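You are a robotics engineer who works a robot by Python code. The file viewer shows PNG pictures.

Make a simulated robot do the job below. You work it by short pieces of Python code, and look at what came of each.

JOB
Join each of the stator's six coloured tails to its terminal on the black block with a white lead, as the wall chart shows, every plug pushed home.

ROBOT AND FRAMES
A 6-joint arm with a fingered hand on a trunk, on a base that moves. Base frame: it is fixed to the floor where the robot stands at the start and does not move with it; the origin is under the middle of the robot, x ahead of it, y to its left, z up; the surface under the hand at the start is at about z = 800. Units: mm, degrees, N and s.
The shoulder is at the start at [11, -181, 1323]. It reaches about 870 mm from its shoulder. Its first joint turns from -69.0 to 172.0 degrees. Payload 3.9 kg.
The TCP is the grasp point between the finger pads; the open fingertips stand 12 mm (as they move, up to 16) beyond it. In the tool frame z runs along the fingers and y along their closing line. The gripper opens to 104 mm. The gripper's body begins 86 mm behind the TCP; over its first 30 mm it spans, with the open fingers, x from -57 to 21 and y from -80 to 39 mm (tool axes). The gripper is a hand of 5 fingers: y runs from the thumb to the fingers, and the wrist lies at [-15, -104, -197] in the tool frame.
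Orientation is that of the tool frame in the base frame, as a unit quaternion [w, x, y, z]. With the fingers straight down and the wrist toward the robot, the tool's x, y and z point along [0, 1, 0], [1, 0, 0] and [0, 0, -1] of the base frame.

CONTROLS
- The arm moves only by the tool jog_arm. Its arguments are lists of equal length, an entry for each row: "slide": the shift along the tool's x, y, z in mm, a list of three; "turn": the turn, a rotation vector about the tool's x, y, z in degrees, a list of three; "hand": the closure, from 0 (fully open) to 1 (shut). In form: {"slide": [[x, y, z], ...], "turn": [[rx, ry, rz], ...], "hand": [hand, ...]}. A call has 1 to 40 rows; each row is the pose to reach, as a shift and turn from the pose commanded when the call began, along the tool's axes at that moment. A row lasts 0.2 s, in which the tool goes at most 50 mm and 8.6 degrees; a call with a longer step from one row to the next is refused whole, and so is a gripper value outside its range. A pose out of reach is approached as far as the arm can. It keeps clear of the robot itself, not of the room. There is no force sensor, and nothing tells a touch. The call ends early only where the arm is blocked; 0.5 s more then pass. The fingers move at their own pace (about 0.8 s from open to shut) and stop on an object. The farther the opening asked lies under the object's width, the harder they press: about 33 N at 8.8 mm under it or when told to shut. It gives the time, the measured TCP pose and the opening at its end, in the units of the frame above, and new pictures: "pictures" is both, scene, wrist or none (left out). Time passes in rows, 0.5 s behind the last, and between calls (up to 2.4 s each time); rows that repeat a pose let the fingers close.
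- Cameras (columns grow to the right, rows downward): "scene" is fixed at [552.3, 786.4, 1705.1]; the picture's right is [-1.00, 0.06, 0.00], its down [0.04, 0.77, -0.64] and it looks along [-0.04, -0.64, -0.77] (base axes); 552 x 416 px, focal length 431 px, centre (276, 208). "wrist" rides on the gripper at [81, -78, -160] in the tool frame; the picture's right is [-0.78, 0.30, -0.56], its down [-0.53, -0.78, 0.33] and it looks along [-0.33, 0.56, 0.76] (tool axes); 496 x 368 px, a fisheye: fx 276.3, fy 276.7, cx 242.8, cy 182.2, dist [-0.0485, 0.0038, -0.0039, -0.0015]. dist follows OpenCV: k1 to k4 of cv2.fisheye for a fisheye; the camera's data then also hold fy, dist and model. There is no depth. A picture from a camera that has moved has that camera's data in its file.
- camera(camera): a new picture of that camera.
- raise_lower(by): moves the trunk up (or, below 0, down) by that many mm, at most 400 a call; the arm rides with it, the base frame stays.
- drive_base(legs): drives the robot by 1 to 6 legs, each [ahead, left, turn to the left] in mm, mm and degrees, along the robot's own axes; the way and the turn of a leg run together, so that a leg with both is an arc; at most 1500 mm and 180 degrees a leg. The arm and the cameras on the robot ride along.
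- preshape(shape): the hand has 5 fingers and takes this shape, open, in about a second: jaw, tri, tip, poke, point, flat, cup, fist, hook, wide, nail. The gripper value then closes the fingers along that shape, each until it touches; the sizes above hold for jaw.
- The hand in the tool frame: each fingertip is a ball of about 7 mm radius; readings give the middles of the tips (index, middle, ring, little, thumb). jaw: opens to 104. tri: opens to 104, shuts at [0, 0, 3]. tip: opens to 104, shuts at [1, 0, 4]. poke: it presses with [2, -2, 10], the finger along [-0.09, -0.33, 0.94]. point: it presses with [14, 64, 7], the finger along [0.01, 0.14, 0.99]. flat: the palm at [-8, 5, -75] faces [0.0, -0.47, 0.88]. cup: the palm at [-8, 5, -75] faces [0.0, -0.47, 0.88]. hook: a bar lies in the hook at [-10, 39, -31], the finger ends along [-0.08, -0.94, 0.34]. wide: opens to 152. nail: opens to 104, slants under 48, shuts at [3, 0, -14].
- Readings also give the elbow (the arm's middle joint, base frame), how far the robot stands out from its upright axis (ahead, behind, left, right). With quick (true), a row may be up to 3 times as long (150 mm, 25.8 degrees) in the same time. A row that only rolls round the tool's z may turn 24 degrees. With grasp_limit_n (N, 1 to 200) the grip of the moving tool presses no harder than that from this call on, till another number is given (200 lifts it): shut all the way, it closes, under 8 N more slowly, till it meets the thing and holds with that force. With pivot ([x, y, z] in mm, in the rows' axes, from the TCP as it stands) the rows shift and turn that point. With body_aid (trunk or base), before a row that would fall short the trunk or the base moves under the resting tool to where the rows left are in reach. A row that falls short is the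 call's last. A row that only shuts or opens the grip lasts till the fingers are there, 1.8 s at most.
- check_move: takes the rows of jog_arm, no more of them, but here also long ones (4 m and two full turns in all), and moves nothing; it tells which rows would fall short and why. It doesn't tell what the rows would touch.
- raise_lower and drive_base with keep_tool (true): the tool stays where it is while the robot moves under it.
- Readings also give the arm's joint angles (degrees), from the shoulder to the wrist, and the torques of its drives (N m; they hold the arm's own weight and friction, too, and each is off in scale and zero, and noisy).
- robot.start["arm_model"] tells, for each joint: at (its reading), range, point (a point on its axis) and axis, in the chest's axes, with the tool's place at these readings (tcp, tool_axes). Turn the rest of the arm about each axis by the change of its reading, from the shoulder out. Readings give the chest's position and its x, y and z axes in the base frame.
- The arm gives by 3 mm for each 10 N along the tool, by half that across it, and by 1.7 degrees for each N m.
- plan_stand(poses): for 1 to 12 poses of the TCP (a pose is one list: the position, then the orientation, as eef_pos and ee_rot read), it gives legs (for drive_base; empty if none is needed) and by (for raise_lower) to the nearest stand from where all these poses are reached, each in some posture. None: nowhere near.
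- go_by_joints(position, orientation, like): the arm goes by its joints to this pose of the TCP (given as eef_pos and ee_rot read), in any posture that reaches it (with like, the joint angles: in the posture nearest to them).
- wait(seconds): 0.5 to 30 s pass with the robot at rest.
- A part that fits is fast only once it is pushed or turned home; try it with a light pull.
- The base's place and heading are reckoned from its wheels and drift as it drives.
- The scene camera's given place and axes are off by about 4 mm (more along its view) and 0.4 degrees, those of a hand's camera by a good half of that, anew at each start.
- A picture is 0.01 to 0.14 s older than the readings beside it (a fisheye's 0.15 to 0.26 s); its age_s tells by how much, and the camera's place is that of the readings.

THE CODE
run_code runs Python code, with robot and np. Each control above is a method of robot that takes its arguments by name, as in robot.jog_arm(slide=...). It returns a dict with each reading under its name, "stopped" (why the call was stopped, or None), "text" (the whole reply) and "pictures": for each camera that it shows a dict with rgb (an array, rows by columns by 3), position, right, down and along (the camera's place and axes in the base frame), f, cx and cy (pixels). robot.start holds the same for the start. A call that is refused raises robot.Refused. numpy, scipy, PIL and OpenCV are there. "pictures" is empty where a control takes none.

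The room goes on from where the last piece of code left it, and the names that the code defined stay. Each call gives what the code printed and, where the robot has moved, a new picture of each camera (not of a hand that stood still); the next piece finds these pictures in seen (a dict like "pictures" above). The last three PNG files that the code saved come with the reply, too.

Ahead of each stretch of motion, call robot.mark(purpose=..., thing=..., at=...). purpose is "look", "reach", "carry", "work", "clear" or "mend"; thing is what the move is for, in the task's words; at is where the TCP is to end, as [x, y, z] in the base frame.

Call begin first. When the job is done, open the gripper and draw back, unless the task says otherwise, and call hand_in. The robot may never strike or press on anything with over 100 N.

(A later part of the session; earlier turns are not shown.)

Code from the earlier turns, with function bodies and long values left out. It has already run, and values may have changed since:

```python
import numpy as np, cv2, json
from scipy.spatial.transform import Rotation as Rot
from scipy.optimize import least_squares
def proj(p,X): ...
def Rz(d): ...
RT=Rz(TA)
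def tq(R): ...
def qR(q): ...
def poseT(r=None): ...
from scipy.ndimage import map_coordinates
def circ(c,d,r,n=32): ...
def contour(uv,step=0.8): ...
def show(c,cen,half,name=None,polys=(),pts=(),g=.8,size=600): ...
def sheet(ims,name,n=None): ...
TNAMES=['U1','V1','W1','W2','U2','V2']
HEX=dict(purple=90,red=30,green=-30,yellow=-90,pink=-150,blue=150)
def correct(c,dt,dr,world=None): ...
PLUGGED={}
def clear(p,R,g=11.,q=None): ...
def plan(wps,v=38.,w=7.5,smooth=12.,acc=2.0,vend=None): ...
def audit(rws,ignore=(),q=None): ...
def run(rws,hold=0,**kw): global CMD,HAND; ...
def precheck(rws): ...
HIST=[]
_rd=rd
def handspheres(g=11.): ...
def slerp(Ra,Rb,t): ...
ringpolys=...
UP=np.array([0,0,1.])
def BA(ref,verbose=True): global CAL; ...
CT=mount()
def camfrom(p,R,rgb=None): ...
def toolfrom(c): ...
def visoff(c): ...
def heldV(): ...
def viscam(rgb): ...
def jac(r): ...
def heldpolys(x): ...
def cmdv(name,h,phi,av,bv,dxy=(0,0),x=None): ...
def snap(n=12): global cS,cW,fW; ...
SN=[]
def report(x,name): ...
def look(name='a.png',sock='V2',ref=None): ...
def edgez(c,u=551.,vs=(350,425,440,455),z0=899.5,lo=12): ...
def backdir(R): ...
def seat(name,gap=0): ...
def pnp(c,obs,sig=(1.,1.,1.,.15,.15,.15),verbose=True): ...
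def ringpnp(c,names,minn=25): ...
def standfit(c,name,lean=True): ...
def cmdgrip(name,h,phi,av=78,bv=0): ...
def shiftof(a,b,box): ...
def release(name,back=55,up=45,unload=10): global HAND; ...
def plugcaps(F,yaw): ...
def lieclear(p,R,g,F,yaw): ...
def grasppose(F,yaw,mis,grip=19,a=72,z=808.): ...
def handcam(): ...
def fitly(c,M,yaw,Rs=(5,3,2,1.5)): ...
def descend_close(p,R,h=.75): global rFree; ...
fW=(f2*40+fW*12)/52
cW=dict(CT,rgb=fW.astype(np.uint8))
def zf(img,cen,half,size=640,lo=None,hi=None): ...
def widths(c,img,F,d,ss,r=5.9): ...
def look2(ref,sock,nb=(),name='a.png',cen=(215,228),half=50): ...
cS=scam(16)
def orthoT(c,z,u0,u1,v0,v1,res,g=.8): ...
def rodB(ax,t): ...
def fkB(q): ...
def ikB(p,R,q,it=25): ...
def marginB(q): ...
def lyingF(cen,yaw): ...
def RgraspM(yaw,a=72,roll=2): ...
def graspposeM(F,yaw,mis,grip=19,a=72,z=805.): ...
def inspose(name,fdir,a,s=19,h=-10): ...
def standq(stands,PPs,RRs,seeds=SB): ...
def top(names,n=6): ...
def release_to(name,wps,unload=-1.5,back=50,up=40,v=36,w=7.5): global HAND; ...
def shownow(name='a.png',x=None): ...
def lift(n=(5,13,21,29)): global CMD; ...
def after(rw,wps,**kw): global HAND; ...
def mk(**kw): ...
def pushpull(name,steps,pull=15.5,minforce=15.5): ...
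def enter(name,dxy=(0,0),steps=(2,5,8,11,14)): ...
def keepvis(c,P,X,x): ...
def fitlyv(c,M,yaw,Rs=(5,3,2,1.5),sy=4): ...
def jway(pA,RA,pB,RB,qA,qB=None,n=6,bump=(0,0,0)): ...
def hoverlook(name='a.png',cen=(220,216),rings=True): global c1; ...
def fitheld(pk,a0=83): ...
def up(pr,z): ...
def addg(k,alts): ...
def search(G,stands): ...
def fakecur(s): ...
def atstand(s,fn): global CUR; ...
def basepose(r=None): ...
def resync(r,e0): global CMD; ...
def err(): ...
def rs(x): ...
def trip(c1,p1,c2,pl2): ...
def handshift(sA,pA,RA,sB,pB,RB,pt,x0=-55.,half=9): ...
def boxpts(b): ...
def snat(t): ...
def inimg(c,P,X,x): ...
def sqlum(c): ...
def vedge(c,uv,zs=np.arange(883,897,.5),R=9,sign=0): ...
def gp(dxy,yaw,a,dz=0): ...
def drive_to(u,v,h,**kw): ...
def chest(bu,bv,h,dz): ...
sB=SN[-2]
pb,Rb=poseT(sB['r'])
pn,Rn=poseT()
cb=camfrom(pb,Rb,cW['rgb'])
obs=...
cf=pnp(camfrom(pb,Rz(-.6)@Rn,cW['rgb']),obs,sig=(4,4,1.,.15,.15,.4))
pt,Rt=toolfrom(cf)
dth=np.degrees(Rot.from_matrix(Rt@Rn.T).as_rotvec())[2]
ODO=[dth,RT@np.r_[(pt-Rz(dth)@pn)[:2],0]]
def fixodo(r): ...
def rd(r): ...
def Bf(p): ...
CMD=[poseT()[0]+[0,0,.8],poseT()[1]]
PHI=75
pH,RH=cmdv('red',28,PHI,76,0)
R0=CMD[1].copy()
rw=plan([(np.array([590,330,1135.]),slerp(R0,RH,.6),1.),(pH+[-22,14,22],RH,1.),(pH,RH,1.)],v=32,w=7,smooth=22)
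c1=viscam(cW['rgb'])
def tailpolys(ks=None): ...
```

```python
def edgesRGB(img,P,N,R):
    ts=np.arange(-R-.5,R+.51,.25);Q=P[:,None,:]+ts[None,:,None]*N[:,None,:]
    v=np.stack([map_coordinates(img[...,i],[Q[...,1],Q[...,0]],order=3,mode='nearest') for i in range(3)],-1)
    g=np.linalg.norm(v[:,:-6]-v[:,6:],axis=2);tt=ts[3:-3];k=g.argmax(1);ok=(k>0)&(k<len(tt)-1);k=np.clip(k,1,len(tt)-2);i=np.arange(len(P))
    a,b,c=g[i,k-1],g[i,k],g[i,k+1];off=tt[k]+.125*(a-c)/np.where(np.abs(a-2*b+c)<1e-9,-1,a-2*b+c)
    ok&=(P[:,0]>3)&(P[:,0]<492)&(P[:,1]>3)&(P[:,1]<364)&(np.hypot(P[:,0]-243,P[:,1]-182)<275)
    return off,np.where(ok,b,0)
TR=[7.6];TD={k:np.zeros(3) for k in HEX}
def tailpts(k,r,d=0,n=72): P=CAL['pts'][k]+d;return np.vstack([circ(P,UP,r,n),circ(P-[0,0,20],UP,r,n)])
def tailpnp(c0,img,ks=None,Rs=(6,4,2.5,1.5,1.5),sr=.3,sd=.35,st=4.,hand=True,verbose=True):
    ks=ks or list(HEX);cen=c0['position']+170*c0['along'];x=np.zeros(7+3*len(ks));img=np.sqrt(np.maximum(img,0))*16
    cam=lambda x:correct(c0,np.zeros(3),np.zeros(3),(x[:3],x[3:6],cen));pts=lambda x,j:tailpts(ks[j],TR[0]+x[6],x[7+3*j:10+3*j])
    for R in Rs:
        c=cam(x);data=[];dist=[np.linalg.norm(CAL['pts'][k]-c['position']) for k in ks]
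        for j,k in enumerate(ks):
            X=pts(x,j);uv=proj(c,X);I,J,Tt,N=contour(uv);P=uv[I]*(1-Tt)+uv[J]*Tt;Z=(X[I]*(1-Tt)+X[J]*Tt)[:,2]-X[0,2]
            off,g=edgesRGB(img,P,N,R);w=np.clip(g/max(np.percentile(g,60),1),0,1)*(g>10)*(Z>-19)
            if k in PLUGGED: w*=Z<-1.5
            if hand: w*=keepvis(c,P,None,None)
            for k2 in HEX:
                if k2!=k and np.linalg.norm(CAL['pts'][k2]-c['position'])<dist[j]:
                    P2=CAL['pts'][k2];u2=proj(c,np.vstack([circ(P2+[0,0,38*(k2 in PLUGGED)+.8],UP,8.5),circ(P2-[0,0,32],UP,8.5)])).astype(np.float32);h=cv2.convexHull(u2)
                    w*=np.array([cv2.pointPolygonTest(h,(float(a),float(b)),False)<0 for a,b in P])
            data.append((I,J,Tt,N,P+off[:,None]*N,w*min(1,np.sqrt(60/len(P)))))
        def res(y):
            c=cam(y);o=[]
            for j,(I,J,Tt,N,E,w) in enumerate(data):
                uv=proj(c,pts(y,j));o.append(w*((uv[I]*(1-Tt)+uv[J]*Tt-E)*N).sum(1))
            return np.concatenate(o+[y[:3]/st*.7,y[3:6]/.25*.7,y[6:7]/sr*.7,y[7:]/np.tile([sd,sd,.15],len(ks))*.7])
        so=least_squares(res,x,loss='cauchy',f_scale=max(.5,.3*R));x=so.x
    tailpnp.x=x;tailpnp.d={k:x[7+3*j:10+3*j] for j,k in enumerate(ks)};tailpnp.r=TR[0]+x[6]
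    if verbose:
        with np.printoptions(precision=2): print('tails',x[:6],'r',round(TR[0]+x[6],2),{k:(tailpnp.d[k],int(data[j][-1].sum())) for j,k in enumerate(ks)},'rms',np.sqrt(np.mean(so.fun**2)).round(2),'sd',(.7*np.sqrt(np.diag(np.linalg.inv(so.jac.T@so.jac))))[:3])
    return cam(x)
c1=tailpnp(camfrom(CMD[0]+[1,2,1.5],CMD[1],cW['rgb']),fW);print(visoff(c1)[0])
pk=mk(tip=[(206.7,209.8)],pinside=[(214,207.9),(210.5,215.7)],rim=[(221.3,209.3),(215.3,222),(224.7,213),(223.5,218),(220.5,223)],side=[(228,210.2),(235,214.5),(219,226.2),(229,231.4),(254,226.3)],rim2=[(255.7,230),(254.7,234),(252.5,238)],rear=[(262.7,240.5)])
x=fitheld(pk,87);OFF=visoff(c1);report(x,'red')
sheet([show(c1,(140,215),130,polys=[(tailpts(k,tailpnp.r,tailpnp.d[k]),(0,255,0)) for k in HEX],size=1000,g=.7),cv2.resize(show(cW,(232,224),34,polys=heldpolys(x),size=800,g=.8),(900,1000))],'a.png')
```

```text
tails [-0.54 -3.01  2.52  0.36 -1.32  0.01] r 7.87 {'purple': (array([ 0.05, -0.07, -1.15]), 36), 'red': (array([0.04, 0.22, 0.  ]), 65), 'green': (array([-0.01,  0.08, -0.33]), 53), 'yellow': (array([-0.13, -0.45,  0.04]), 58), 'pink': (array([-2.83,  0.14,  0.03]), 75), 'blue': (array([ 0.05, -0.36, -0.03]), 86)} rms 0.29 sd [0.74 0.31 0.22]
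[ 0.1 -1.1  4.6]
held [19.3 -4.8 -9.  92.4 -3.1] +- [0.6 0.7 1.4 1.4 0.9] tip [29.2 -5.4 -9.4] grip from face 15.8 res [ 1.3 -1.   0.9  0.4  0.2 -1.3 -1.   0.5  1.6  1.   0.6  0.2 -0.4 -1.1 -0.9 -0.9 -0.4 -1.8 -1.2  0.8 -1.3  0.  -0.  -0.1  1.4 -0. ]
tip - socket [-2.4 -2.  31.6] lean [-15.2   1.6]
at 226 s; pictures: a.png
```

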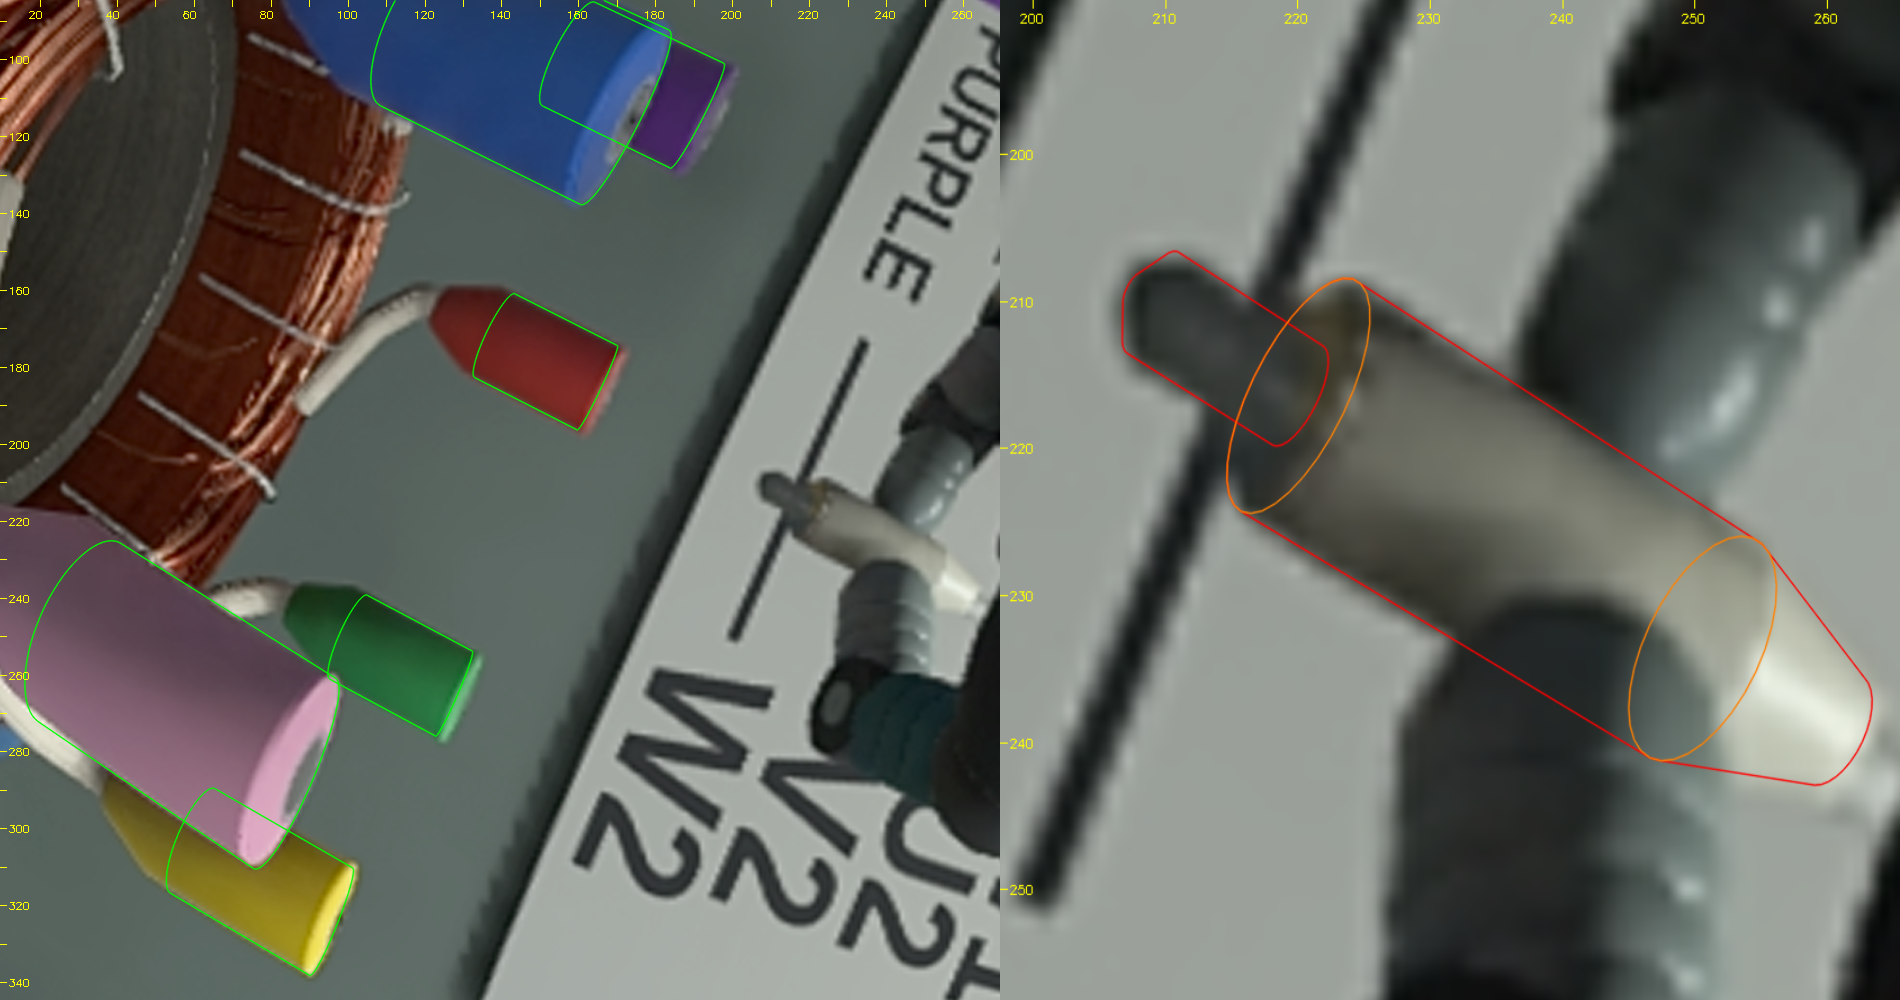

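```python
def tailsamples(c,P,r,plug):
    v=(P-c['position'])[:2];D=np.linalg.norm(v);a0=np.degrees(np.arctan2(-v[1],-v[0]));at=np.degrees(np.arccos(r/D));S=[]
    for sg in (-1,1): S+=[(a0+sg*at,z,0) for z in np.linspace(-2,-17,14)]
    el=(c['position'][2]-P[2])/D;minor=2*r*abs(el)*c['f']/D
    if el>0 or minor<1.5 or el<0: S+=[(a0+t,0,1) for t in np.linspace(-60,60,14)]
    if el>0 and minor>5 and not plug: S+=[(a0+180+t,0,1) for t in np.linspace(-60,60,10)]
    return np.array(S)
def tailX(P,r,S,da=0,dz=0): a=np.radians(S[:,0]+da*S[:,2]);return P+np.c_[r*np.cos(a),r*np.sin(a),S[:,1]+dz*(1-S[:,2])]
def tailpnp(c0,img,ks=None,Rs=(6,4,2.5,1.5,1.5),sr=.3,sd=.4,st=4.,srot=.25,hand=True,verbose=True):
    ks=ks or list(HEX);cen=c0['position']+170*c0['along'];x=np.zeros(7+3*len(ks));img=np.sqrt(np.maximum(img,0))*16
    cam=lambda x:correct(c0,np.zeros(3),np.zeros(3),(x[:3],x[3:6],cen));PP_=lambda x,j:CAL['pts'][ks[j]]+x[7+3*j:10+3*j]
    for R in Rs:
        c=cam(x);data=[];r=TR[0]+x[6]
        for j,k in enumerate(ks):
            S=tailsamples(c,PP_(x,j),r,k in PLUGGED);P=proj(c,tailX(PP_(x,j),r,S));T=proj(c,tailX(PP_(x,j),r,S,1,.2))-P;T/=np.linalg.norm(T,axis=1)[:,None];N=np.c_[T[:,1],-T[:,0]]
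            off,g=edgesRGB(img,P,N,R);w=np.clip(g/max(np.percentile(g,50),1),0,1)*(g>8)
            if hand: w*=keepvis(c,P,None,None)
            for k2 in HEX:
                if k2!=k and np.linalg.norm(CAL['pts'][k2]-c['position'])<np.linalg.norm(CAL['pts'][k]-c['position']):
                    P2=CAL['pts'][k2];h=cv2.convexHull(proj(c,np.vstack([circ(P2+[0,0,38*(k2 in PLUGGED)+.8],UP,8.7),circ(P2-[0,0,32],UP,8.7)])).astype(np.float32))
                    w*=np.array([cv2.pointPolygonTest(h,(float(a),float(b)),False)<0 for a,b in P])
            data.append((S,N,P+off[:,None]*N,w))
        fs=max(.5,.35*R)
        def res(y):
            c=cam(y);o=np.concatenate([w*((proj(c,tailX(PP_(y,j),TR[0]+y[6],S))-E)*N).sum(1) for j,(S,N,E,w) in enumerate(data)])
            o=np.sign(o)*fs*np.sqrt(np.log1p((o/fs)**2))
            return np.concatenate([o/.8,y[:3]/st,y[3:6]/srot,y[6:7]/sr,y[7:]/np.tile([sd,sd,.2],len(ks))])
        so=least_squares(res,x);x=so.x
    tailpnp.x=x;tailpnp.d={k:x[7+3*j:10+3*j] for j,k in enumerate(ks)};tailpnp.r=TR[0]+x[6];tailpnp.E=np.concatenate([d[2][d[3]>.3] for d in data])
    if verbose:
        with np.printoptions(precision=2): print('tails',x[:6],'r',round(TR[0]+x[6],2),{k:(tailpnp.d[k],int(data[j][-1].sum())) for j,k in enumerate(ks)},'rms',(.8*np.sqrt(np.mean(so.fun**2))).round(2),'sd',np.sqrt(np.diag(np.linalg.inv(so.jac.T@so.jac)))[:3])
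    return cam(x)
def tailshow(c,cen,half,size=1000):
    im=show(c,cen,half,polys=[(circ(CAL['pts'][k]+tailpnp.d.get(k,0),UP,tailpnp.r),(0,255,0)) for k in HEX]+[(tailpts(k,tailpnp.r,tailpnp.d.get(k,0)),(0,255,0)) for k in HEX],size=size,g=.7);return im
TR[0]=7.9
c1=tailpnp(camfrom(CMD[0]+[1,0,2],CMD[1],cW['rgb']),fW);print(visoff(c1)[0]);OFF=visoff(c1);report(x,'red')
sheet([tailshow(c1,(165,135),70,900),tailshow(c1,(85,285),70,900)],'a.png')
```

```text
tails [ 0.84 -0.68  1.02  0.14 -0.16 -0.15] r 7.87 {'purple': (array([ 0.12, -0.07,  0.08]), 23), 'red': (array([-0.01,  0.25, -0.03]), 40), 'green': (array([-0.01,  0.23, -0.11]), 35), 'yellow': (array([-0.09, -0.05,  0.  ]), 19), 'pink': (array([-0.12, -0.2 ,  0.25]), 31), 'blue': (array([ 0.1 , -0.14, -0.19]), 42)} rms 0.24 sd [0.5  0.23 0.18]
[ 1.7 -0.8  3.1]
tip - socket [-1.3 -1.8 30.4] lean [-16.3   1.4]
at 226 s; pictures: a.png
```

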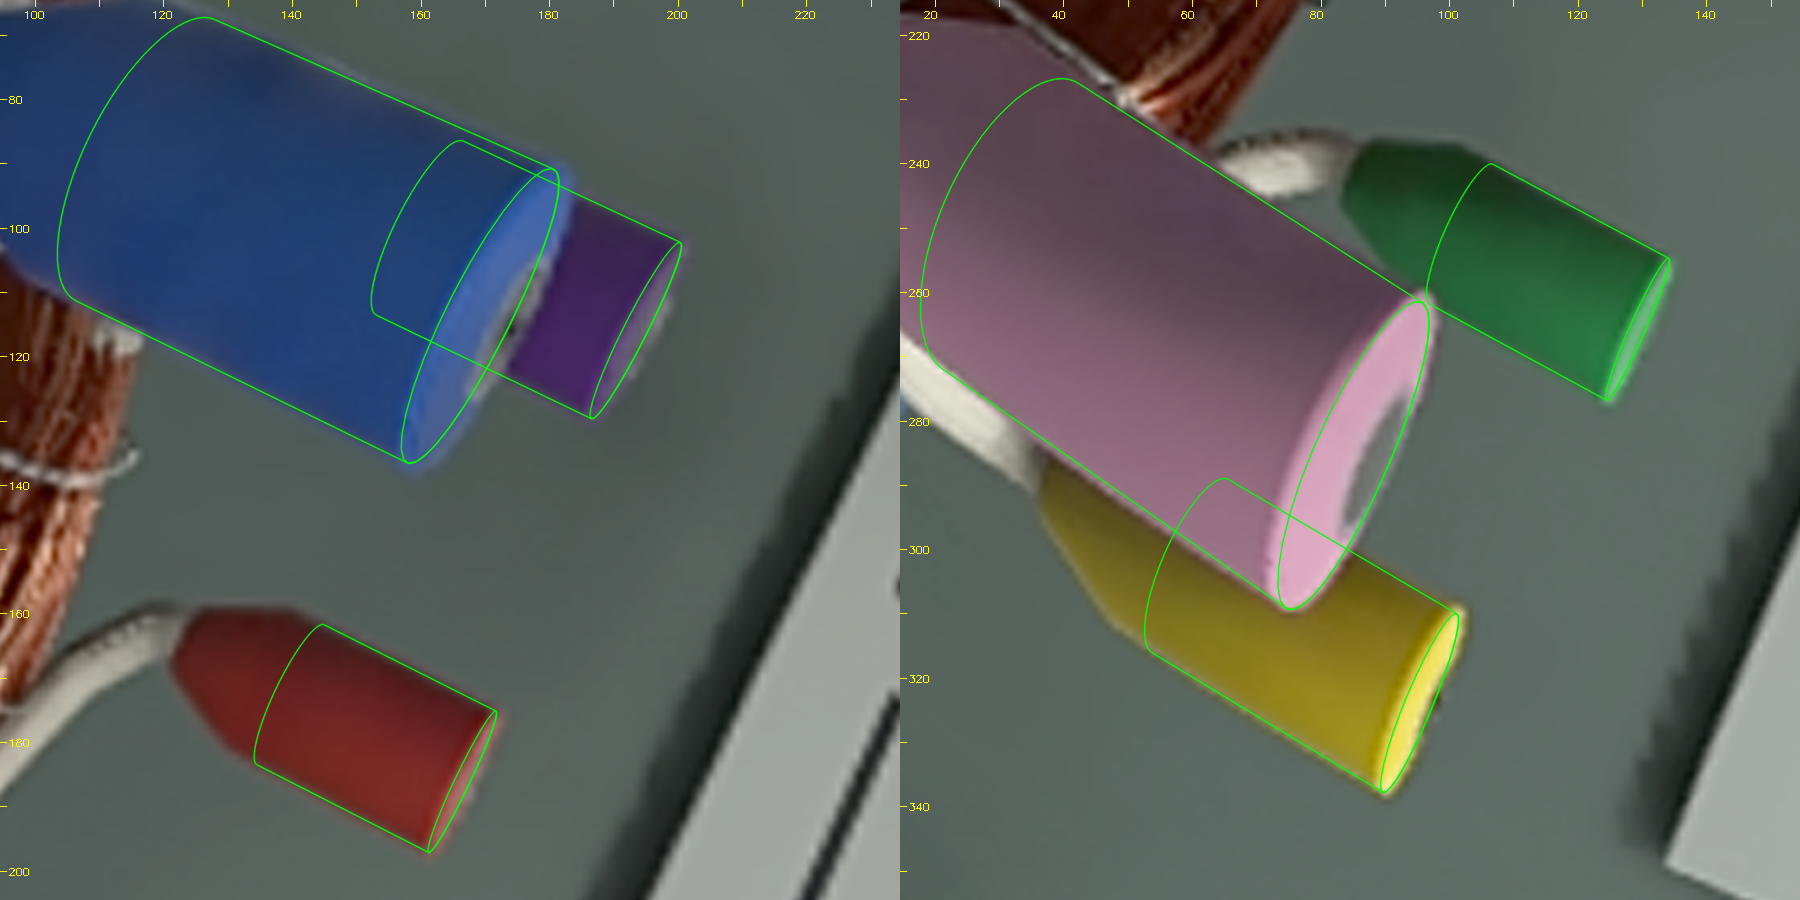

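```python
import inspect
np.set_printoptions(precision=2,suppress=True)
HX=x.copy()
print(pk)
snap(20)
c1=tailpnp(camfrom(CMD[0]+OFF[0],CMD[1],cW['rgb']),fW)
print(visoff(c1)[0], np.degrees(Rot.from_matrix(visoff(c1)[1]).as_rotvec()))
report(HX,'red')
for avv in (80,85,88):
    p,R=cmdv('red',-10,75,avv,-2)
    print(avv,p,{k:round(v[0],1) for k,v in clear(p+OFF[0],R).items() if v[0]<40})
sheet([show(c1,(248,184),184,polys=heldV(),size=900,g=.7),show(c1,(230,230),60,polys=heldV()+[(circ(CAL['pts']['red'],UP,7.9),(0,255,0))],size=900,g=.7)],'a.png')
sheet([show(cS,proj(cS,CAL['pts']['red']+[0,0,30]),60,polys=heldV(),size=900,g=.7)],'b.png')
```

```text
0, 0],
        [0, 0, 0],
        [0, 1, 0]],

       [[1, 1, 0],
        [0, 0, 0],
        [1, 0, 0],
        ...,
        [0, 1, 0],
        [0, 0, 0],
        [1, 1, 1]]], shape=(368, 496, 3), dtype=uint8)}, 'side', (219, 226.2), 0.4), ({'position': array([  80.03,  -82.17, -161.06]), 'right': array([-0.78,  0.3 , -0.56]), 'down': array([-0.53, -0.78,  0.33]), 'along': array([-0.34,  0.55,  0.76]), 'f': 276.3, 'cx': 242.8, 'cy': 182.2, 'fy': 276.7, 'dist': array([-0.05,  0.  , -0.  , -0.  ]), 'model': 'fisheye', 'age_s': 0.171, 'rgb': array([[[0, 0, 0],
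        [0, 0, 0],
        [0, 0, 0],
        ...,
        [0, 0, 0],
        [1, 1, 1],
        [0, 0, 0]],

       [[0, 0, 0],
        [0, 0, 0],
        [0, 0, 0],
        ...,
        [1, 1, 1],
        [0, 0, 0],
        [1, 1, 1]],

       [[0, 0, 0],
        [0, 0, 0],
        [0, 0, 0],
        ...,
        [1, 1, 1],
        [0, 0, 0],
        [0, 0, 0]],

       ...,

       [[0, 1, 0],
        [0, 0, 0],
        [1, 1, 1],
        ...,
        [0, 0, 0],
        [0, 0, 0],
        [0, 0, 1]],

       [[1, 1, 0],
        [0, 0, 0],
        [0, 0, 1],
        ...,
        [0, 0, 0],
        [0, 0, 0],
        [0, 1, 0]],

       [[1, 1, 0],
        [0, 0, 0],
        [1, 0, 0],
        ...,
        [0, 1, 0],
        [0, 0, 0],
        [1, 1, 1]]], shape=(368, 496, 3), dtype=uint8)}, 'side', (229, 231.4), 0.4), ({'position': array([  80.03,  -82.17, -161.06]), 'right': array([-0.78,  0.3 , -0.56]), 'down': array([-0.53, -0.78,  0.33]), 'along': array([-0.34,  0.55,  0.76]), 'f': 276.3, 'cx': 242.8, 'cy': 182.2, 'fy': 276.7, 'dist': array([-0.05,  0.  , -0.  , -0.  ]), 'model': 'fisheye', 'age_s': 0.171, 'rgb': array([[[0, 0, 0],
        [0, 0, 0],
        [0, 0, 0],
        ...,
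        [0, 0, 0],
        [1, 1, 1],
        [0, 0, 0]],

       [[0, 0, 0],
        [0, 0, 0],
        [0, 0, 0],
        ...,
        [1, 1, 1],
        [0, 0, 0],
        [1, 1, 1]],

       [[0, 0, 0],
        [0, 0, 0],
        [0, 0, 0],
        ...,
        [1, 1, 1],
        [0, 0, 0],
        [0, 0, 0]],

       ...,

       [[0, 1, 0],
        [0, 0, 0],
        [1, 1, 1],
        ...,
        [0, 0, 0],
        [0, 0, 0],
        [0, 0, 1]],

       [[1, 1, 0],
        [0, 0, 0],
        [0, 0, 1],
        ...,
        [0, 0, 0],
        [0, 0, 0],
        [0, 1, 0]],

       [[1, 1, 0],
        [0, 0, 0],
        [1, 0, 0],
        ...,
        [0, 1, 0],
        [0, 0, 0],
        [1, 1, 1]]], shape=(368, 496, 3), dtype=uint8)}, 'side', (254, 226.3), 0.4), ({'position': array([  80.03,  -82.17, -161.06]), 'right': array([-0.78,  0.3 , -0.56]), 'down': array([-0.53, -0.78,  0.33]), 'along': array([-0.34,  0.55,  0.76]), 'f': 276.3, 'cx': 242.8, 'cy': 182.2, 'fy': 276.7, 'dist': array([-0.05,  0.  , -0.  , -0.  ]), 'model': 'fisheye', 'age_s': 0.171, 'rgb': array([[[0, 0, 0],
        [0, 0, 0],
        [0, 0, 0],
        ...,
        [0, 0, 0],
        [1, 1, 1],
        [0, 0, 0]],

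       [[0, 0, 0],
        [0, 0, 0],
        [0, 0, 0],
        ...,
        [1, 1, 1],
        [0, 0, 0],
        [1, 1, 1]],

       [[0, 0, 0],
        [0, 0, 0],
        [0, 0, 0],
        ...,
        [1, 1, 1],
        [0, 0, 0],
        [0, 0, 0]],

       ...,

       [[0, 1, 0],
        [0, 0, 0],
        [1, 1, 1],
        ...,
        [0, 0, 0],
        [0, 0, 0],
        [0, 0, 1]],

       [[1, 1, 0],
        [0, 0, 0],
        [0, 0, 1],
        ...,
        [0, 0, 0],
        [0, 0, 0],
        [0, 1, 0]],

       [[1, 1, 0],
        [0, 0, 0],
        [1, 0, 0],
        ...,
        [0, 1, 0],
        [0, 0, 0],
        [1, 1, 1]]], shape=(368, 496, 3), dtype=uint8)}, 'rim2', (255.7, 230), 0.5), ({'position': array([  80.03,  -82.17, -161.06]), 'right': array([-0.78,  0.3 , -0.56]), 'down': array([-0.53, -0.78,  0.33]), 'along': array([-0.34,  0.55,  0.76]), 'f': 276.3, 'cx': 242.8, 'cy': 182.2, 'fy': 276.7, 'dist': array([-0.05,  0.  , -0.  , -0.  ]), 'model': 'fisheye', 'age_s': 0.171, 'rgb': array([[[0, 0, 0],
        [0, 0, 0],
        [0, 0, 0],
        ...,
        [0, 0, 0],
        [1, 1, 1],
        [0, 0, 0]],

       [[0, 0, 0],
        [0, 0, 0],
        [0, 0, 0],
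        ...,
        [1, 1, 1],
        [0, 0, 0],
        [1, 1, 1]],

       [[0, 0, 0],
        [0, 0, 0],
        [0, 0, 0],
        ...,
        [1, 1, 1],
        [0, 0, 0],
        [0, 0, 0]],

       ...,

       [[0, 1, 0],
        [0, 0, 0],
        [1, 1, 1],
        ...,
        [0, 0, 0],
        [0, 0, 0],
        [0, 0, 1]],

       [[1, 1, 0],
        [0, 0, 0],
        [0, 0, 1],
        ...,
        [0, 0, 0],
        [0, 0, 0],
        [0, 1, 0]],

       [[1, 1, 0],
        [0, 0, 0],
        [1, 0, 0],
        ...,
        [0, 1, 0],
        [0, 0, 0],
        [1, 1, 1]]], shape=(368, 496, 3), dtype=uint8)}, 'rim2', (254.7, 234), 0.5), ({'position': array([  80.03,  -82.17, -161.06]), 'right': array([-0.78,  0.3 , -0.56]), 'down': array([-0.53, -0.78,  0.33]), 'along': array([-0.34,  0.55,  0.76]), 'f': 276.3, 'cx': 242.8, 'cy': 182.2, 'fy': 276.7, 'dist': array([-0.05,  0.  , -0.  , -0.  ]), 'model': 'fisheye', 'age_s': 0.171, 'rgb': array([[[0, 0, 0],
        [0, 0, 0],
        [0, 0, 0],
        ...,
        [0, 0, 0],
        [1, 1, 1],
        [0, 0, 0]],

       [[0, 0, 0],
        [0, 0, 0],
        [0, 0, 0],
        ...,
        [1, 1, 1],
        [0, 0, 0],
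        [1, 1, 1]],

       [[0, 0, 0],
        [0, 0, 0],
        [0, 0, 0],
        ...,
        [1, 1, 1],
        [0, 0, 0],
        [0, 0, 0]],

       ...,

       [[0, 1, 0],
        [0, 0, 0],
        [1, 1, 1],
        ...,
        [0, 0, 0],
        [0, 0, 0],
        [0, 0, 1]],

       [[1, 1, 0],
        [0, 0, 0],
        [0, 0, 1],
        ...,
        [0, 0, 0],
        [0, 0, 0],
        [0, 1, 0]],

       [[1, 1, 0],
        [0, 0, 0],
        [1, 0, 0],
        ...,
        [0, 1, 0],
        [0, 0, 0],
        [1, 1, 1]]], shape=(368, 496, 3), dtype=uint8)}, 'rim2', (252.5, 238), 0.5), ({'position': array([  80.03,  -82.17, -161.06]), 'right': array([-0.78,  0.3 , -0.56]), 'down': array([-0.53, -0.78,  0.33]), 'along': array([-0.34,  0.55,  0.76]), 'f': 276.3, 'cx': 242.8, 'cy': 182.2, 'fy': 276.7, 'dist': array([-0.05,  0.  , -0.  , -0.  ]), 'model': 'fisheye', 'age_s': 0.171, 'rgb': array([[[0, 0, 0],
        [0, 0, 0],
        [0, 0, 0],
        ...,
        [0, 0, 0],
        [1, 1, 1],
        [0, 0, 0]],

       [[0, 0, 0],
        [0, 0, 0],
        [0, 0, 0],
        ...,
        [1, 1, 1],
        [0, 0, 0],
        [1, 1, 1]],

       [[0, 0, 0],
        [0, 0, 0],
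        [0, 0, 0],
        ...,
        [1, 1, 1],
        [0, 0, 0],
        [0, 0, 0]],

       ...,

       [[0, 1, 0],
        [0, 0, 0],
        [1, 1, 1],
        ...,
        [0, 0, 0],
        [0, 0, 0],
        [0, 0, 1]],

       [[1, 1, 0],
        [0, 0, 0],
        [0, 0, 1],
        ...,
        [0, 0, 0],
        [0, 0, 0],
        [0, 1, 0]],

       [[1, 1, 0],
        [0, 0, 0],
        [1, 0, 0],
        ...,
        [0, 1, 0],
        [0, 0, 0],
        [1, 1, 1]]], shape=(368, 496, 3), dtype=uint8)}, 'rear', (262.7, 240.5), 1.2)]
tails [ 0.1   0.12 -0.05  0.13 -0.16 -0.15] r 7.87 {'purple': (array([ 0.13, -0.08,  0.08]), 23), 'red': (array([-0.01,  0.24, -0.03]), 40), 'green': (array([-0.01,  0.23, -0.11]), 35), 'yellow': (array([-0.09, -0.05,  0.  ]), 19), 'pink': (array([-0.12, -0.2 ,  0.25]), 31), 'blue': (array([ 0.1 , -0.15, -0.19]), 41)} rms 0.23 sd [0.5  0.23 0.18]
[ 1.75 -0.8   3.05] [ 0.13 -0.16 -0.15]
tip - socket [-1.29 -1.78 30.36] lean [-16.27   1.42]
80 [ 677.7   228.55 1000.7 ] {'stator': 32.3, 't_purple': 15.1, 't_red': 10.0, 't_green': 20.5, 't_pink': 23.7, 't_blue': 14.5}
85 [ 675.35  229.13 1001.85] {'stator': 29.0, 't_purple': 11.2, 't_red': 9.9, 't_green': 21.4, 't_pink': 18.4, 't_blue': 5.7}
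88 [ 673.9   229.5  1002.44] {'stator': 26.7, 't_purple': 9.1, 't_red': 9.8, 't_green': 22.0, 't_pink': 15.6, 't_blue': 0.5}
at 226 s; pictures: a.png, b.png
```

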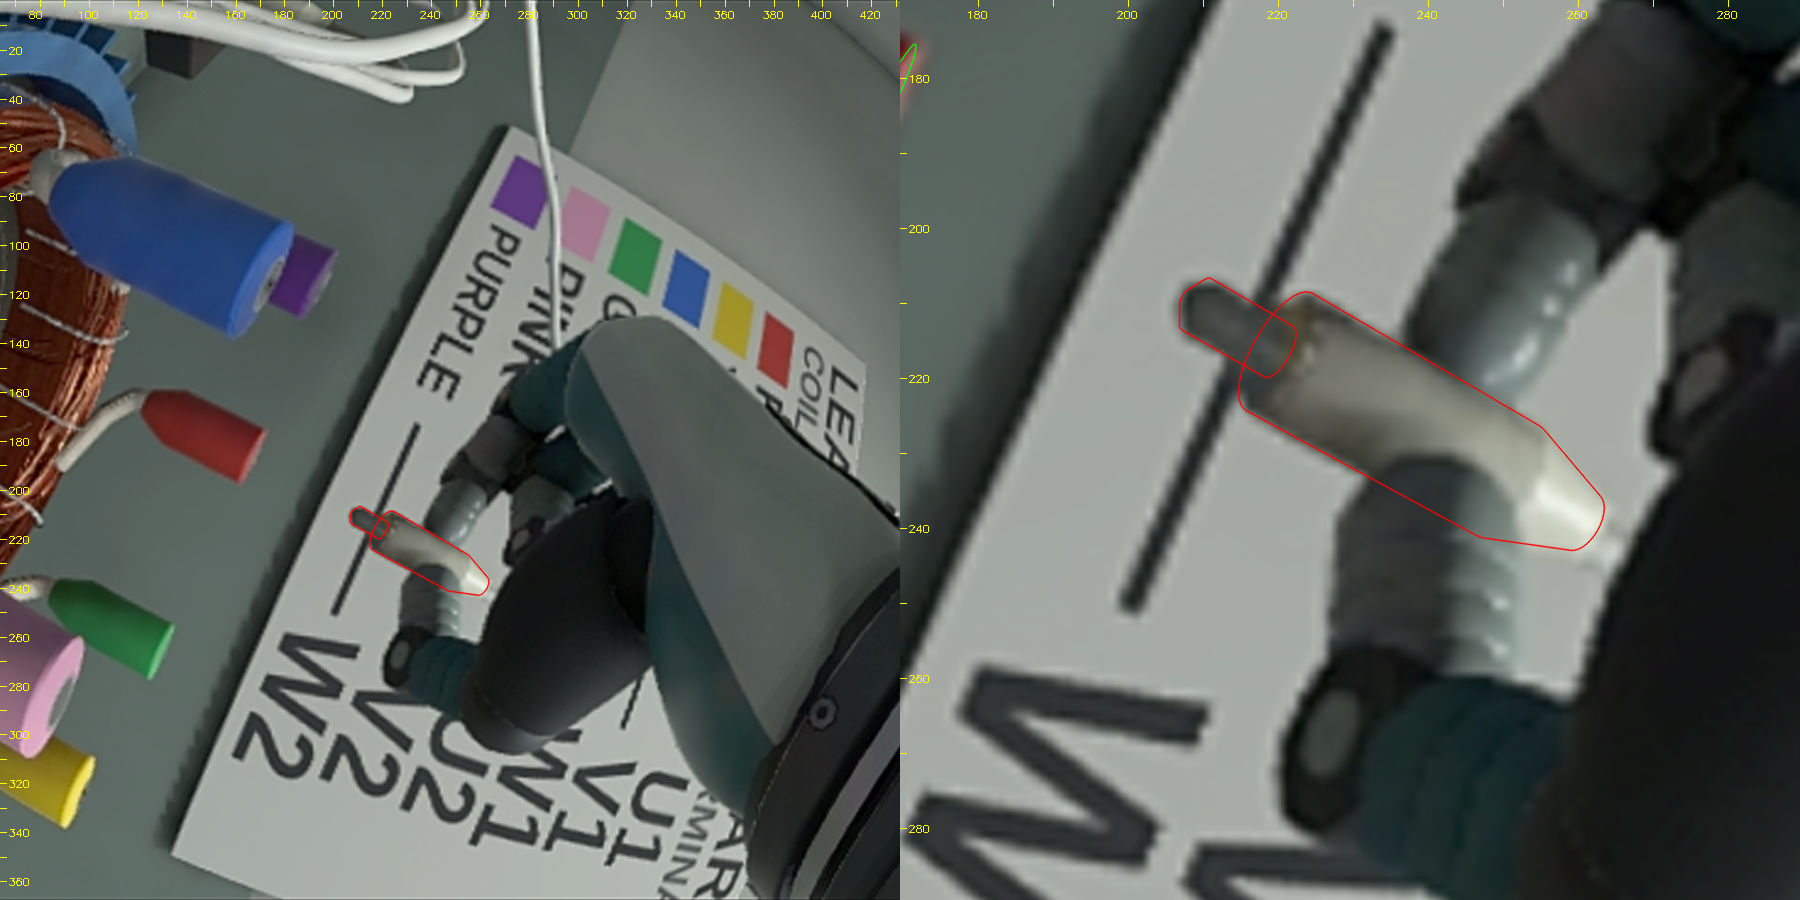

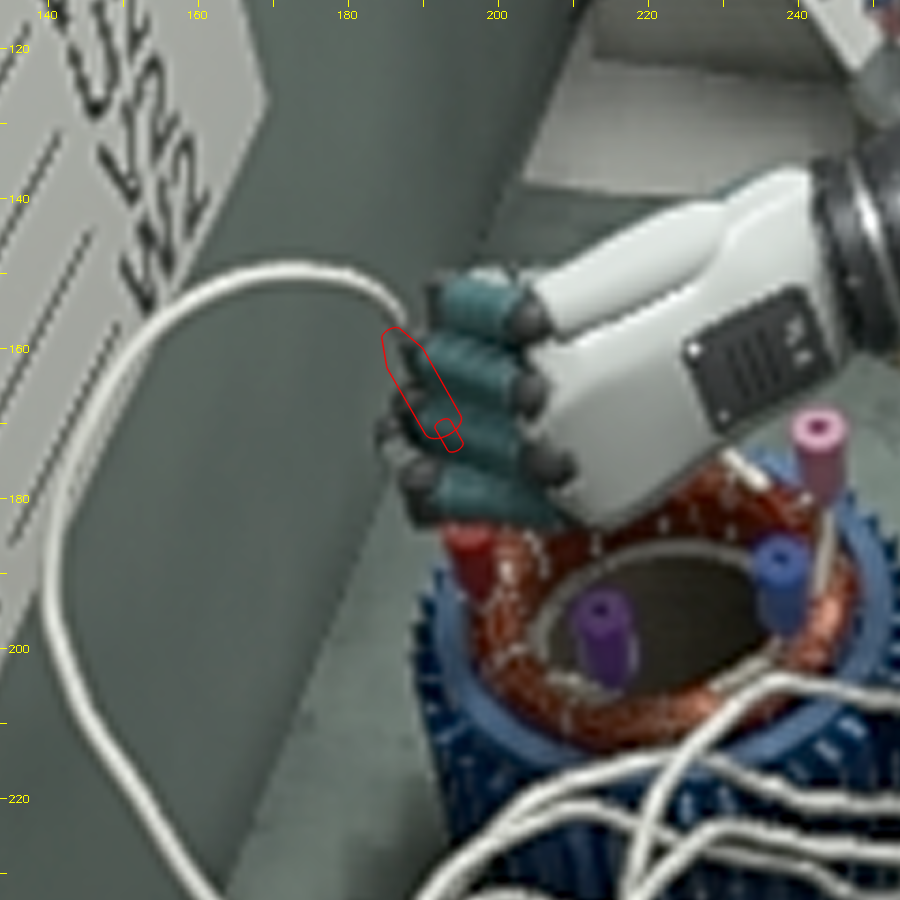

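```python
H=handspheres(11.)
for ph in (55,60,65,70,75,80,85):
  for avv in (84,87):
    p,R=cmdv('red',-12,ph,avv,-2)
    cl=clear(p+OFF[0],R)
    print(ph,avv,{k:(round(v[0],1),v[1]) for k,v in cl.items() if v[0]<20})
print(H[cl['t_blue'][1]],H[cl['t_purple'][1]])
```

```text
55 84 {'t_purple': (18.3, 22), 't_red': (7.9, 12), 't_blue': (3.8, 23)}
55 87 {'t_purple': (16.7, 22), 't_red': (7.8, 12), 't_blue': (-0.0, 23)}
60 84 {'t_purple': (18.8, 58), 't_red': (7.9, 12), 't_blue': (2.9, 23)}
60 87 {'t_purple': (17.3, 58), 't_red': (7.8, 12), 't_blue': (-1.3, 23)}
65 84 {'t_purple': (17.1, 10), 't_red': (7.9, 12), 't_blue': (3.5, 23)}
65 87 {'t_purple': (15.6, 10), 't_red': (7.8, 12), 't_blue': (-0.8, 23)}
70 84 {'t_purple': (13.4, 10), 't_red': (7.9, 12), 't_blue': (5.7, 60)}
70 87 {'t_purple': (11.6, 10), 't_red': (7.8, 12), 't_blue': (0.8, 60)}
75 84 {'t_purple': (10.3, 10), 't_red': (7.9, 12), 't_pink': (17.9, 77), 't_blue': (5.5, 60)}
75 87 {'t_purple': (8.3, 10), 't_red': (7.8, 12), 't_pink': (15.2, 77), 't_blue': (0.3, 60)}
80 84 {'t_purple': (8.1, 10), 't_red': (7.9, 12), 't_green': (18.3, 15), 't_pink': (12.3, 77), 't_blue': (5.7, 59)}
80 87 {'t_purple': (5.9, 10), 't_red': (7.8, 12), 't_green': (18.7, 15), 't_pink': (8.9, 77), 't_blue': (0.4, 59)}
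85 84 {'t_purple': (6.9, 10), 't_red': (7.9, 12), 't_green': (16.7, 15), 't_pink': (8.2, 77), 't_blue': (5.7, 59)}
85 87 {'t_purple': (4.5, 10), 't_red': (7.8, 12), 't_green': (17.0, 15), 't_pink': (4.1, 77), 't_blue': (0.5, 59)}
[   2.6  -15.  -111.5   19.5] [  8.75  31.41 -72.    10.62]
at 226 s; pictures: none, as the robot has not moved
```

```python
HX=np.array([19.3,-4.8,-9.,91.6,-3.1])
av,bv=83,-3
p,R=cmdv('red',3,75,av,bv,(1.0,0.4))
rw=plan([(p,R,1.)],v=10,w=2.5)
print(len(rw),p);audit(rw,ignore=('t_red',))
robot.mark(purpose='carry',thing="U1 lead's plug to the red tail",at=Bf(p))
r=run(rw,grasp_limit_n=18);rB=CUR
snap(24)
c1=tailpnp(camfrom(CMD[0]+OFF[0],CMD[1],cW['rgb']),fW);OFF=visoff(c1);print(OFF[0])
report(HX,'red')
sheet([show(c1,(222,218),48,size=900,g=.7),show(c1,(222,218),48,polys=heldV()+[(circ(CAL['pts']['red']+tailpnp.d['red'],UP,7.9),(0,255,0))],size=900,g=.7)],'a.png')
sheet([show(cS,proj(cS,CAL['pts']['red']+[0,0,10]),50,polys=heldV(),size=900,g=.7),show(c1,(248,184),184,size=900,g=.7)],'b.png')
```

```text
5 [ 677.02  228.84 1014.56]
5 rows; joint margins [ 93.01  39.36  51.45 153.49  82.23 109.4 ] end q [ 27.01  30.39  76.45  -0.84 -18.89 -55.17] | near: {'t_blue': (18.8, 'row4', 's60'), 't_purple': (22.3, 'row4', 's10')}
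t 227.7 T [ 677.29  230.87 1015.4 ] gap 3.4 q [ 27.4  29.9  77.   -1.2 -19.9 -55.5] stop None
   meas-cmd [0.26 2.03 0.84] rot [-0.22  0.11 -0.16] tips [4.3, 6.7, -12.6] [1.9, -13.9, -15.3] tau [14.54  9.53  7.6  -0.93  0.9   0.06]
tails [-1.24 -0.65 -1.3  -0.04  0.05 -0.1 ] r 8.03 {'purple': (array([ 0.,  0., -0.]), 0), 'red': (array([0.05, 0.05, 0.05]), 36), 'green': (array([ 0.02, -0.07, -0.03]), 24), 'yellow': (array([0.16, 0.34, 0.01]), 5), 'pink': (array([-0.24, -0.13, -0.02]), 19), 'blue': (array([ 0.03, -0.18, -0.  ]), 15)} rms 0.21 sd [0.64 0.23 0.29]
[ 0.49 -1.49  1.75]
tip - socket [-0.36 -0.39  1.74] lean [-8.52  1.9 ]
at 228 s; pictures: scene, wrist, a.png, b.png
```

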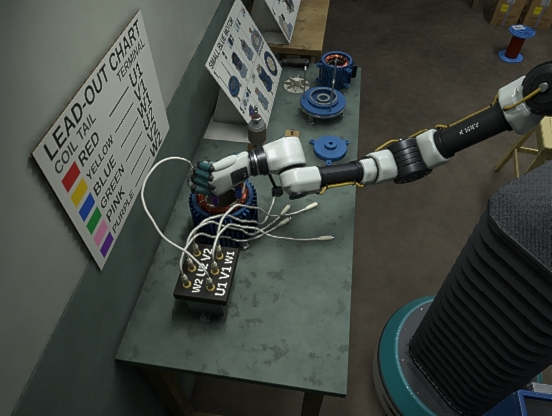

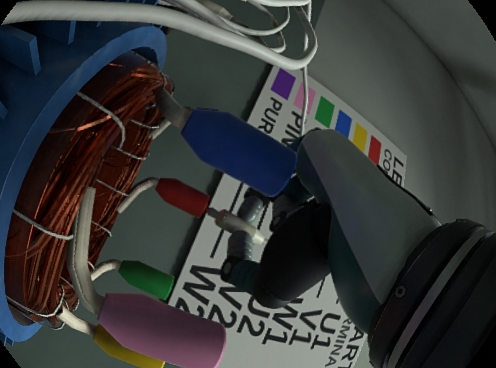

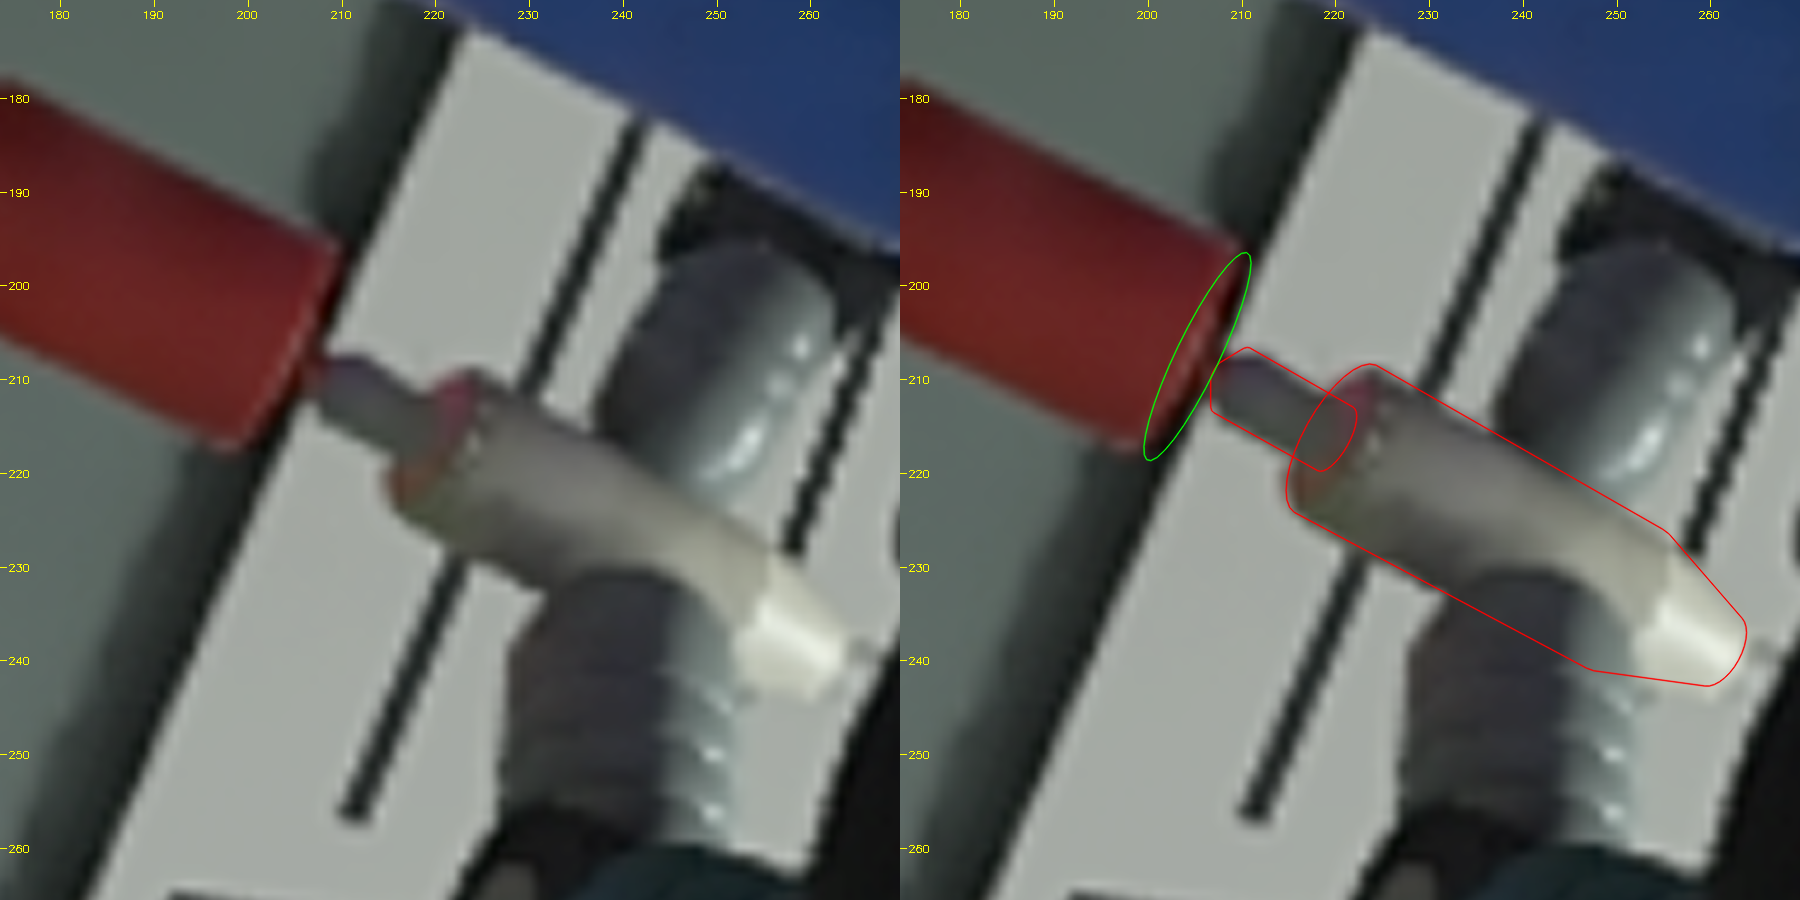

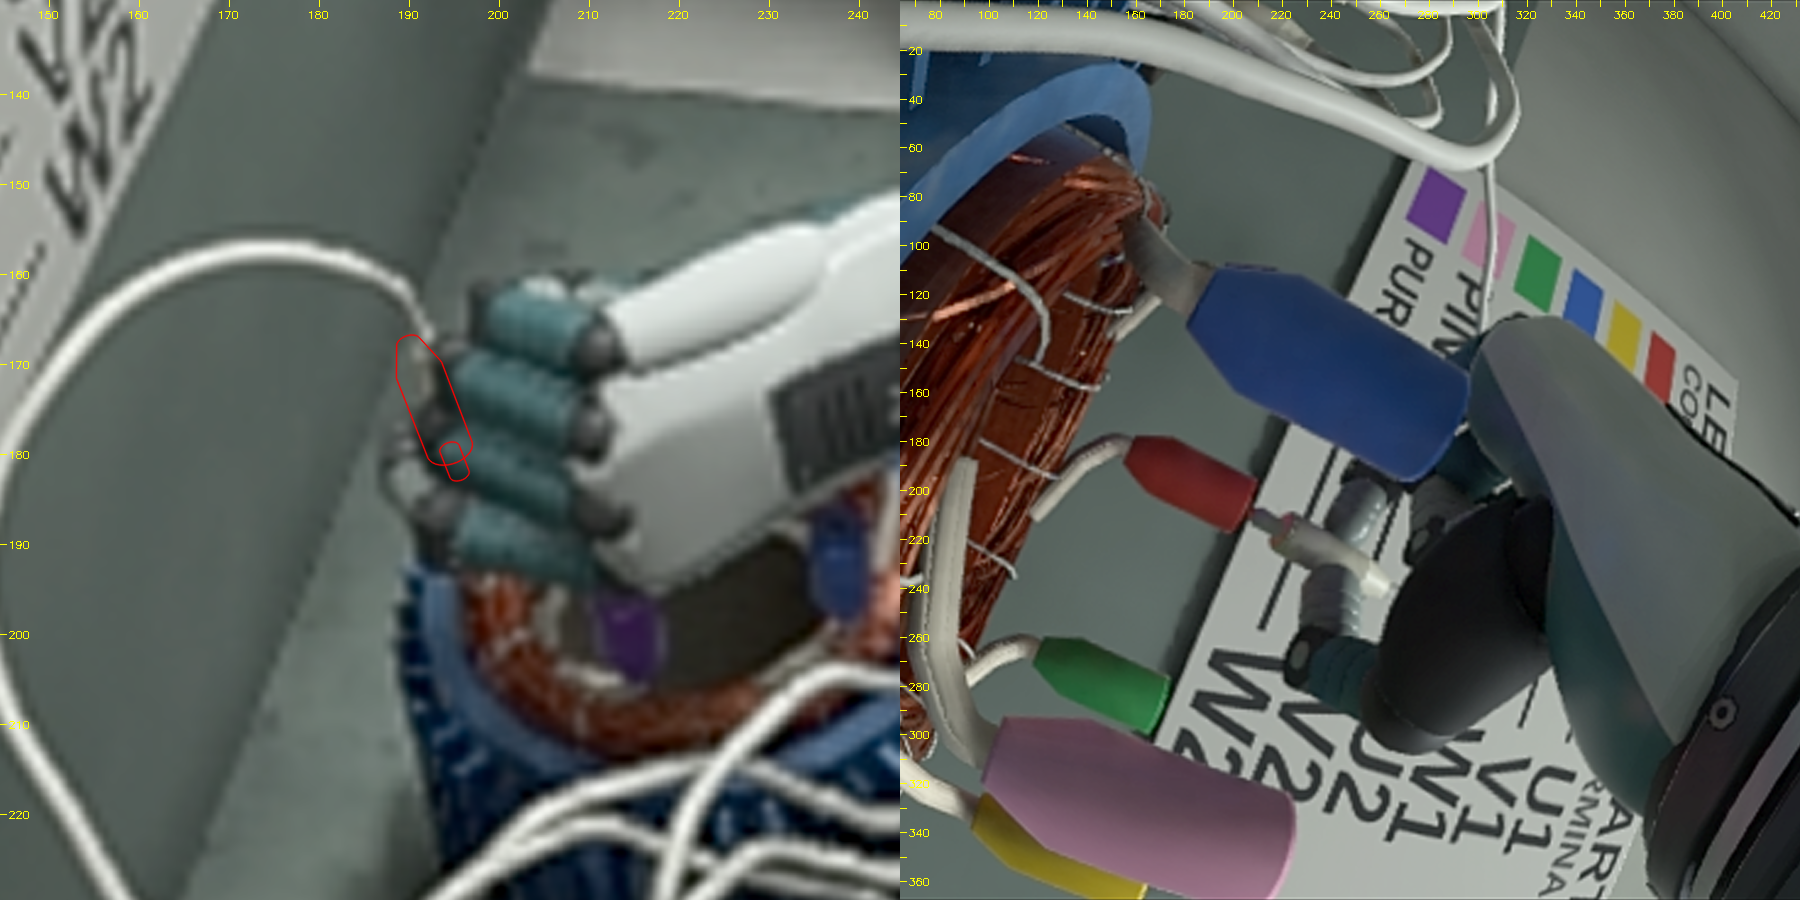

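```python
for s in SN[-4:]:
    p,R=poseT(s['r']) if 'r' in inspect.signature(poseT).parameters else poseT()
    print(p-s['cmd'][0],np.degrees(Rot.from_matrix(R@s['cmd'][1].T).as_rotvec()))
print(c1['position'],c1['along'])
for g in ([0,0,0],[1.5,0,0],[-1.5,0,0]):
    c2=tailpnp(camfrom(CMD[0]+OFF[0]+g,CMD[1],cW['rgb']),fW,verbose=False);print(visoff(c2)[0],tailpnp.r)
c2=tailpnp(camfrom(CMD[0]+OFF[0],CMD[1],cW['rgb']),fW,sr=.05);print(visoff(c2)[0],tailpnp.r,TR)
sheet([tailshow(c2,(170,240),130,size=1300)],'a.png')
```

```text
[ 0.26  0.98 -1.6 ] [0. 0. 0.]
[ 1.81  2.   -0.07] [-0.04 -0.07 -0.32]
[ 1.81  2.   -0.07] [-0.04 -0.07 -0.32]
[0.26 2.03 0.84] [-0.22  0.11 -0.16]
[493.04 194.66 953.09] [0.91 0.32 0.27]
[ 0.37 -1.5   1.7 ] 8.003116741966378
[ 0.89 -1.37  1.8 ] 7.970825567737312
[ 0.42 -1.48  1.74] 8.037077023114456
tails [ 0.26  0.02 -0.01 -0.06  0.03 -0.12] r 7.92 {'purple': (array([-0., -0., -0.]), 0), 'red': (array([0.04, 0.02, 0.03]), 36), 'green': (array([ 0.02,  0.01, -0.02]), 25), 'yellow': (array([ 0.13,  0.24, -0.01]), 5), 'pink': (array([-0.15,  0.01,  0.  ]), 17), 'blue': (array([-0.04, -0.28,  0.  ]), 14)} rms 0.2 sd [0.57 0.23 0.29]
[ 0.71 -1.51  1.75] 7.918315053762482 [7.9]
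at 228 s; pictures: a.png
```

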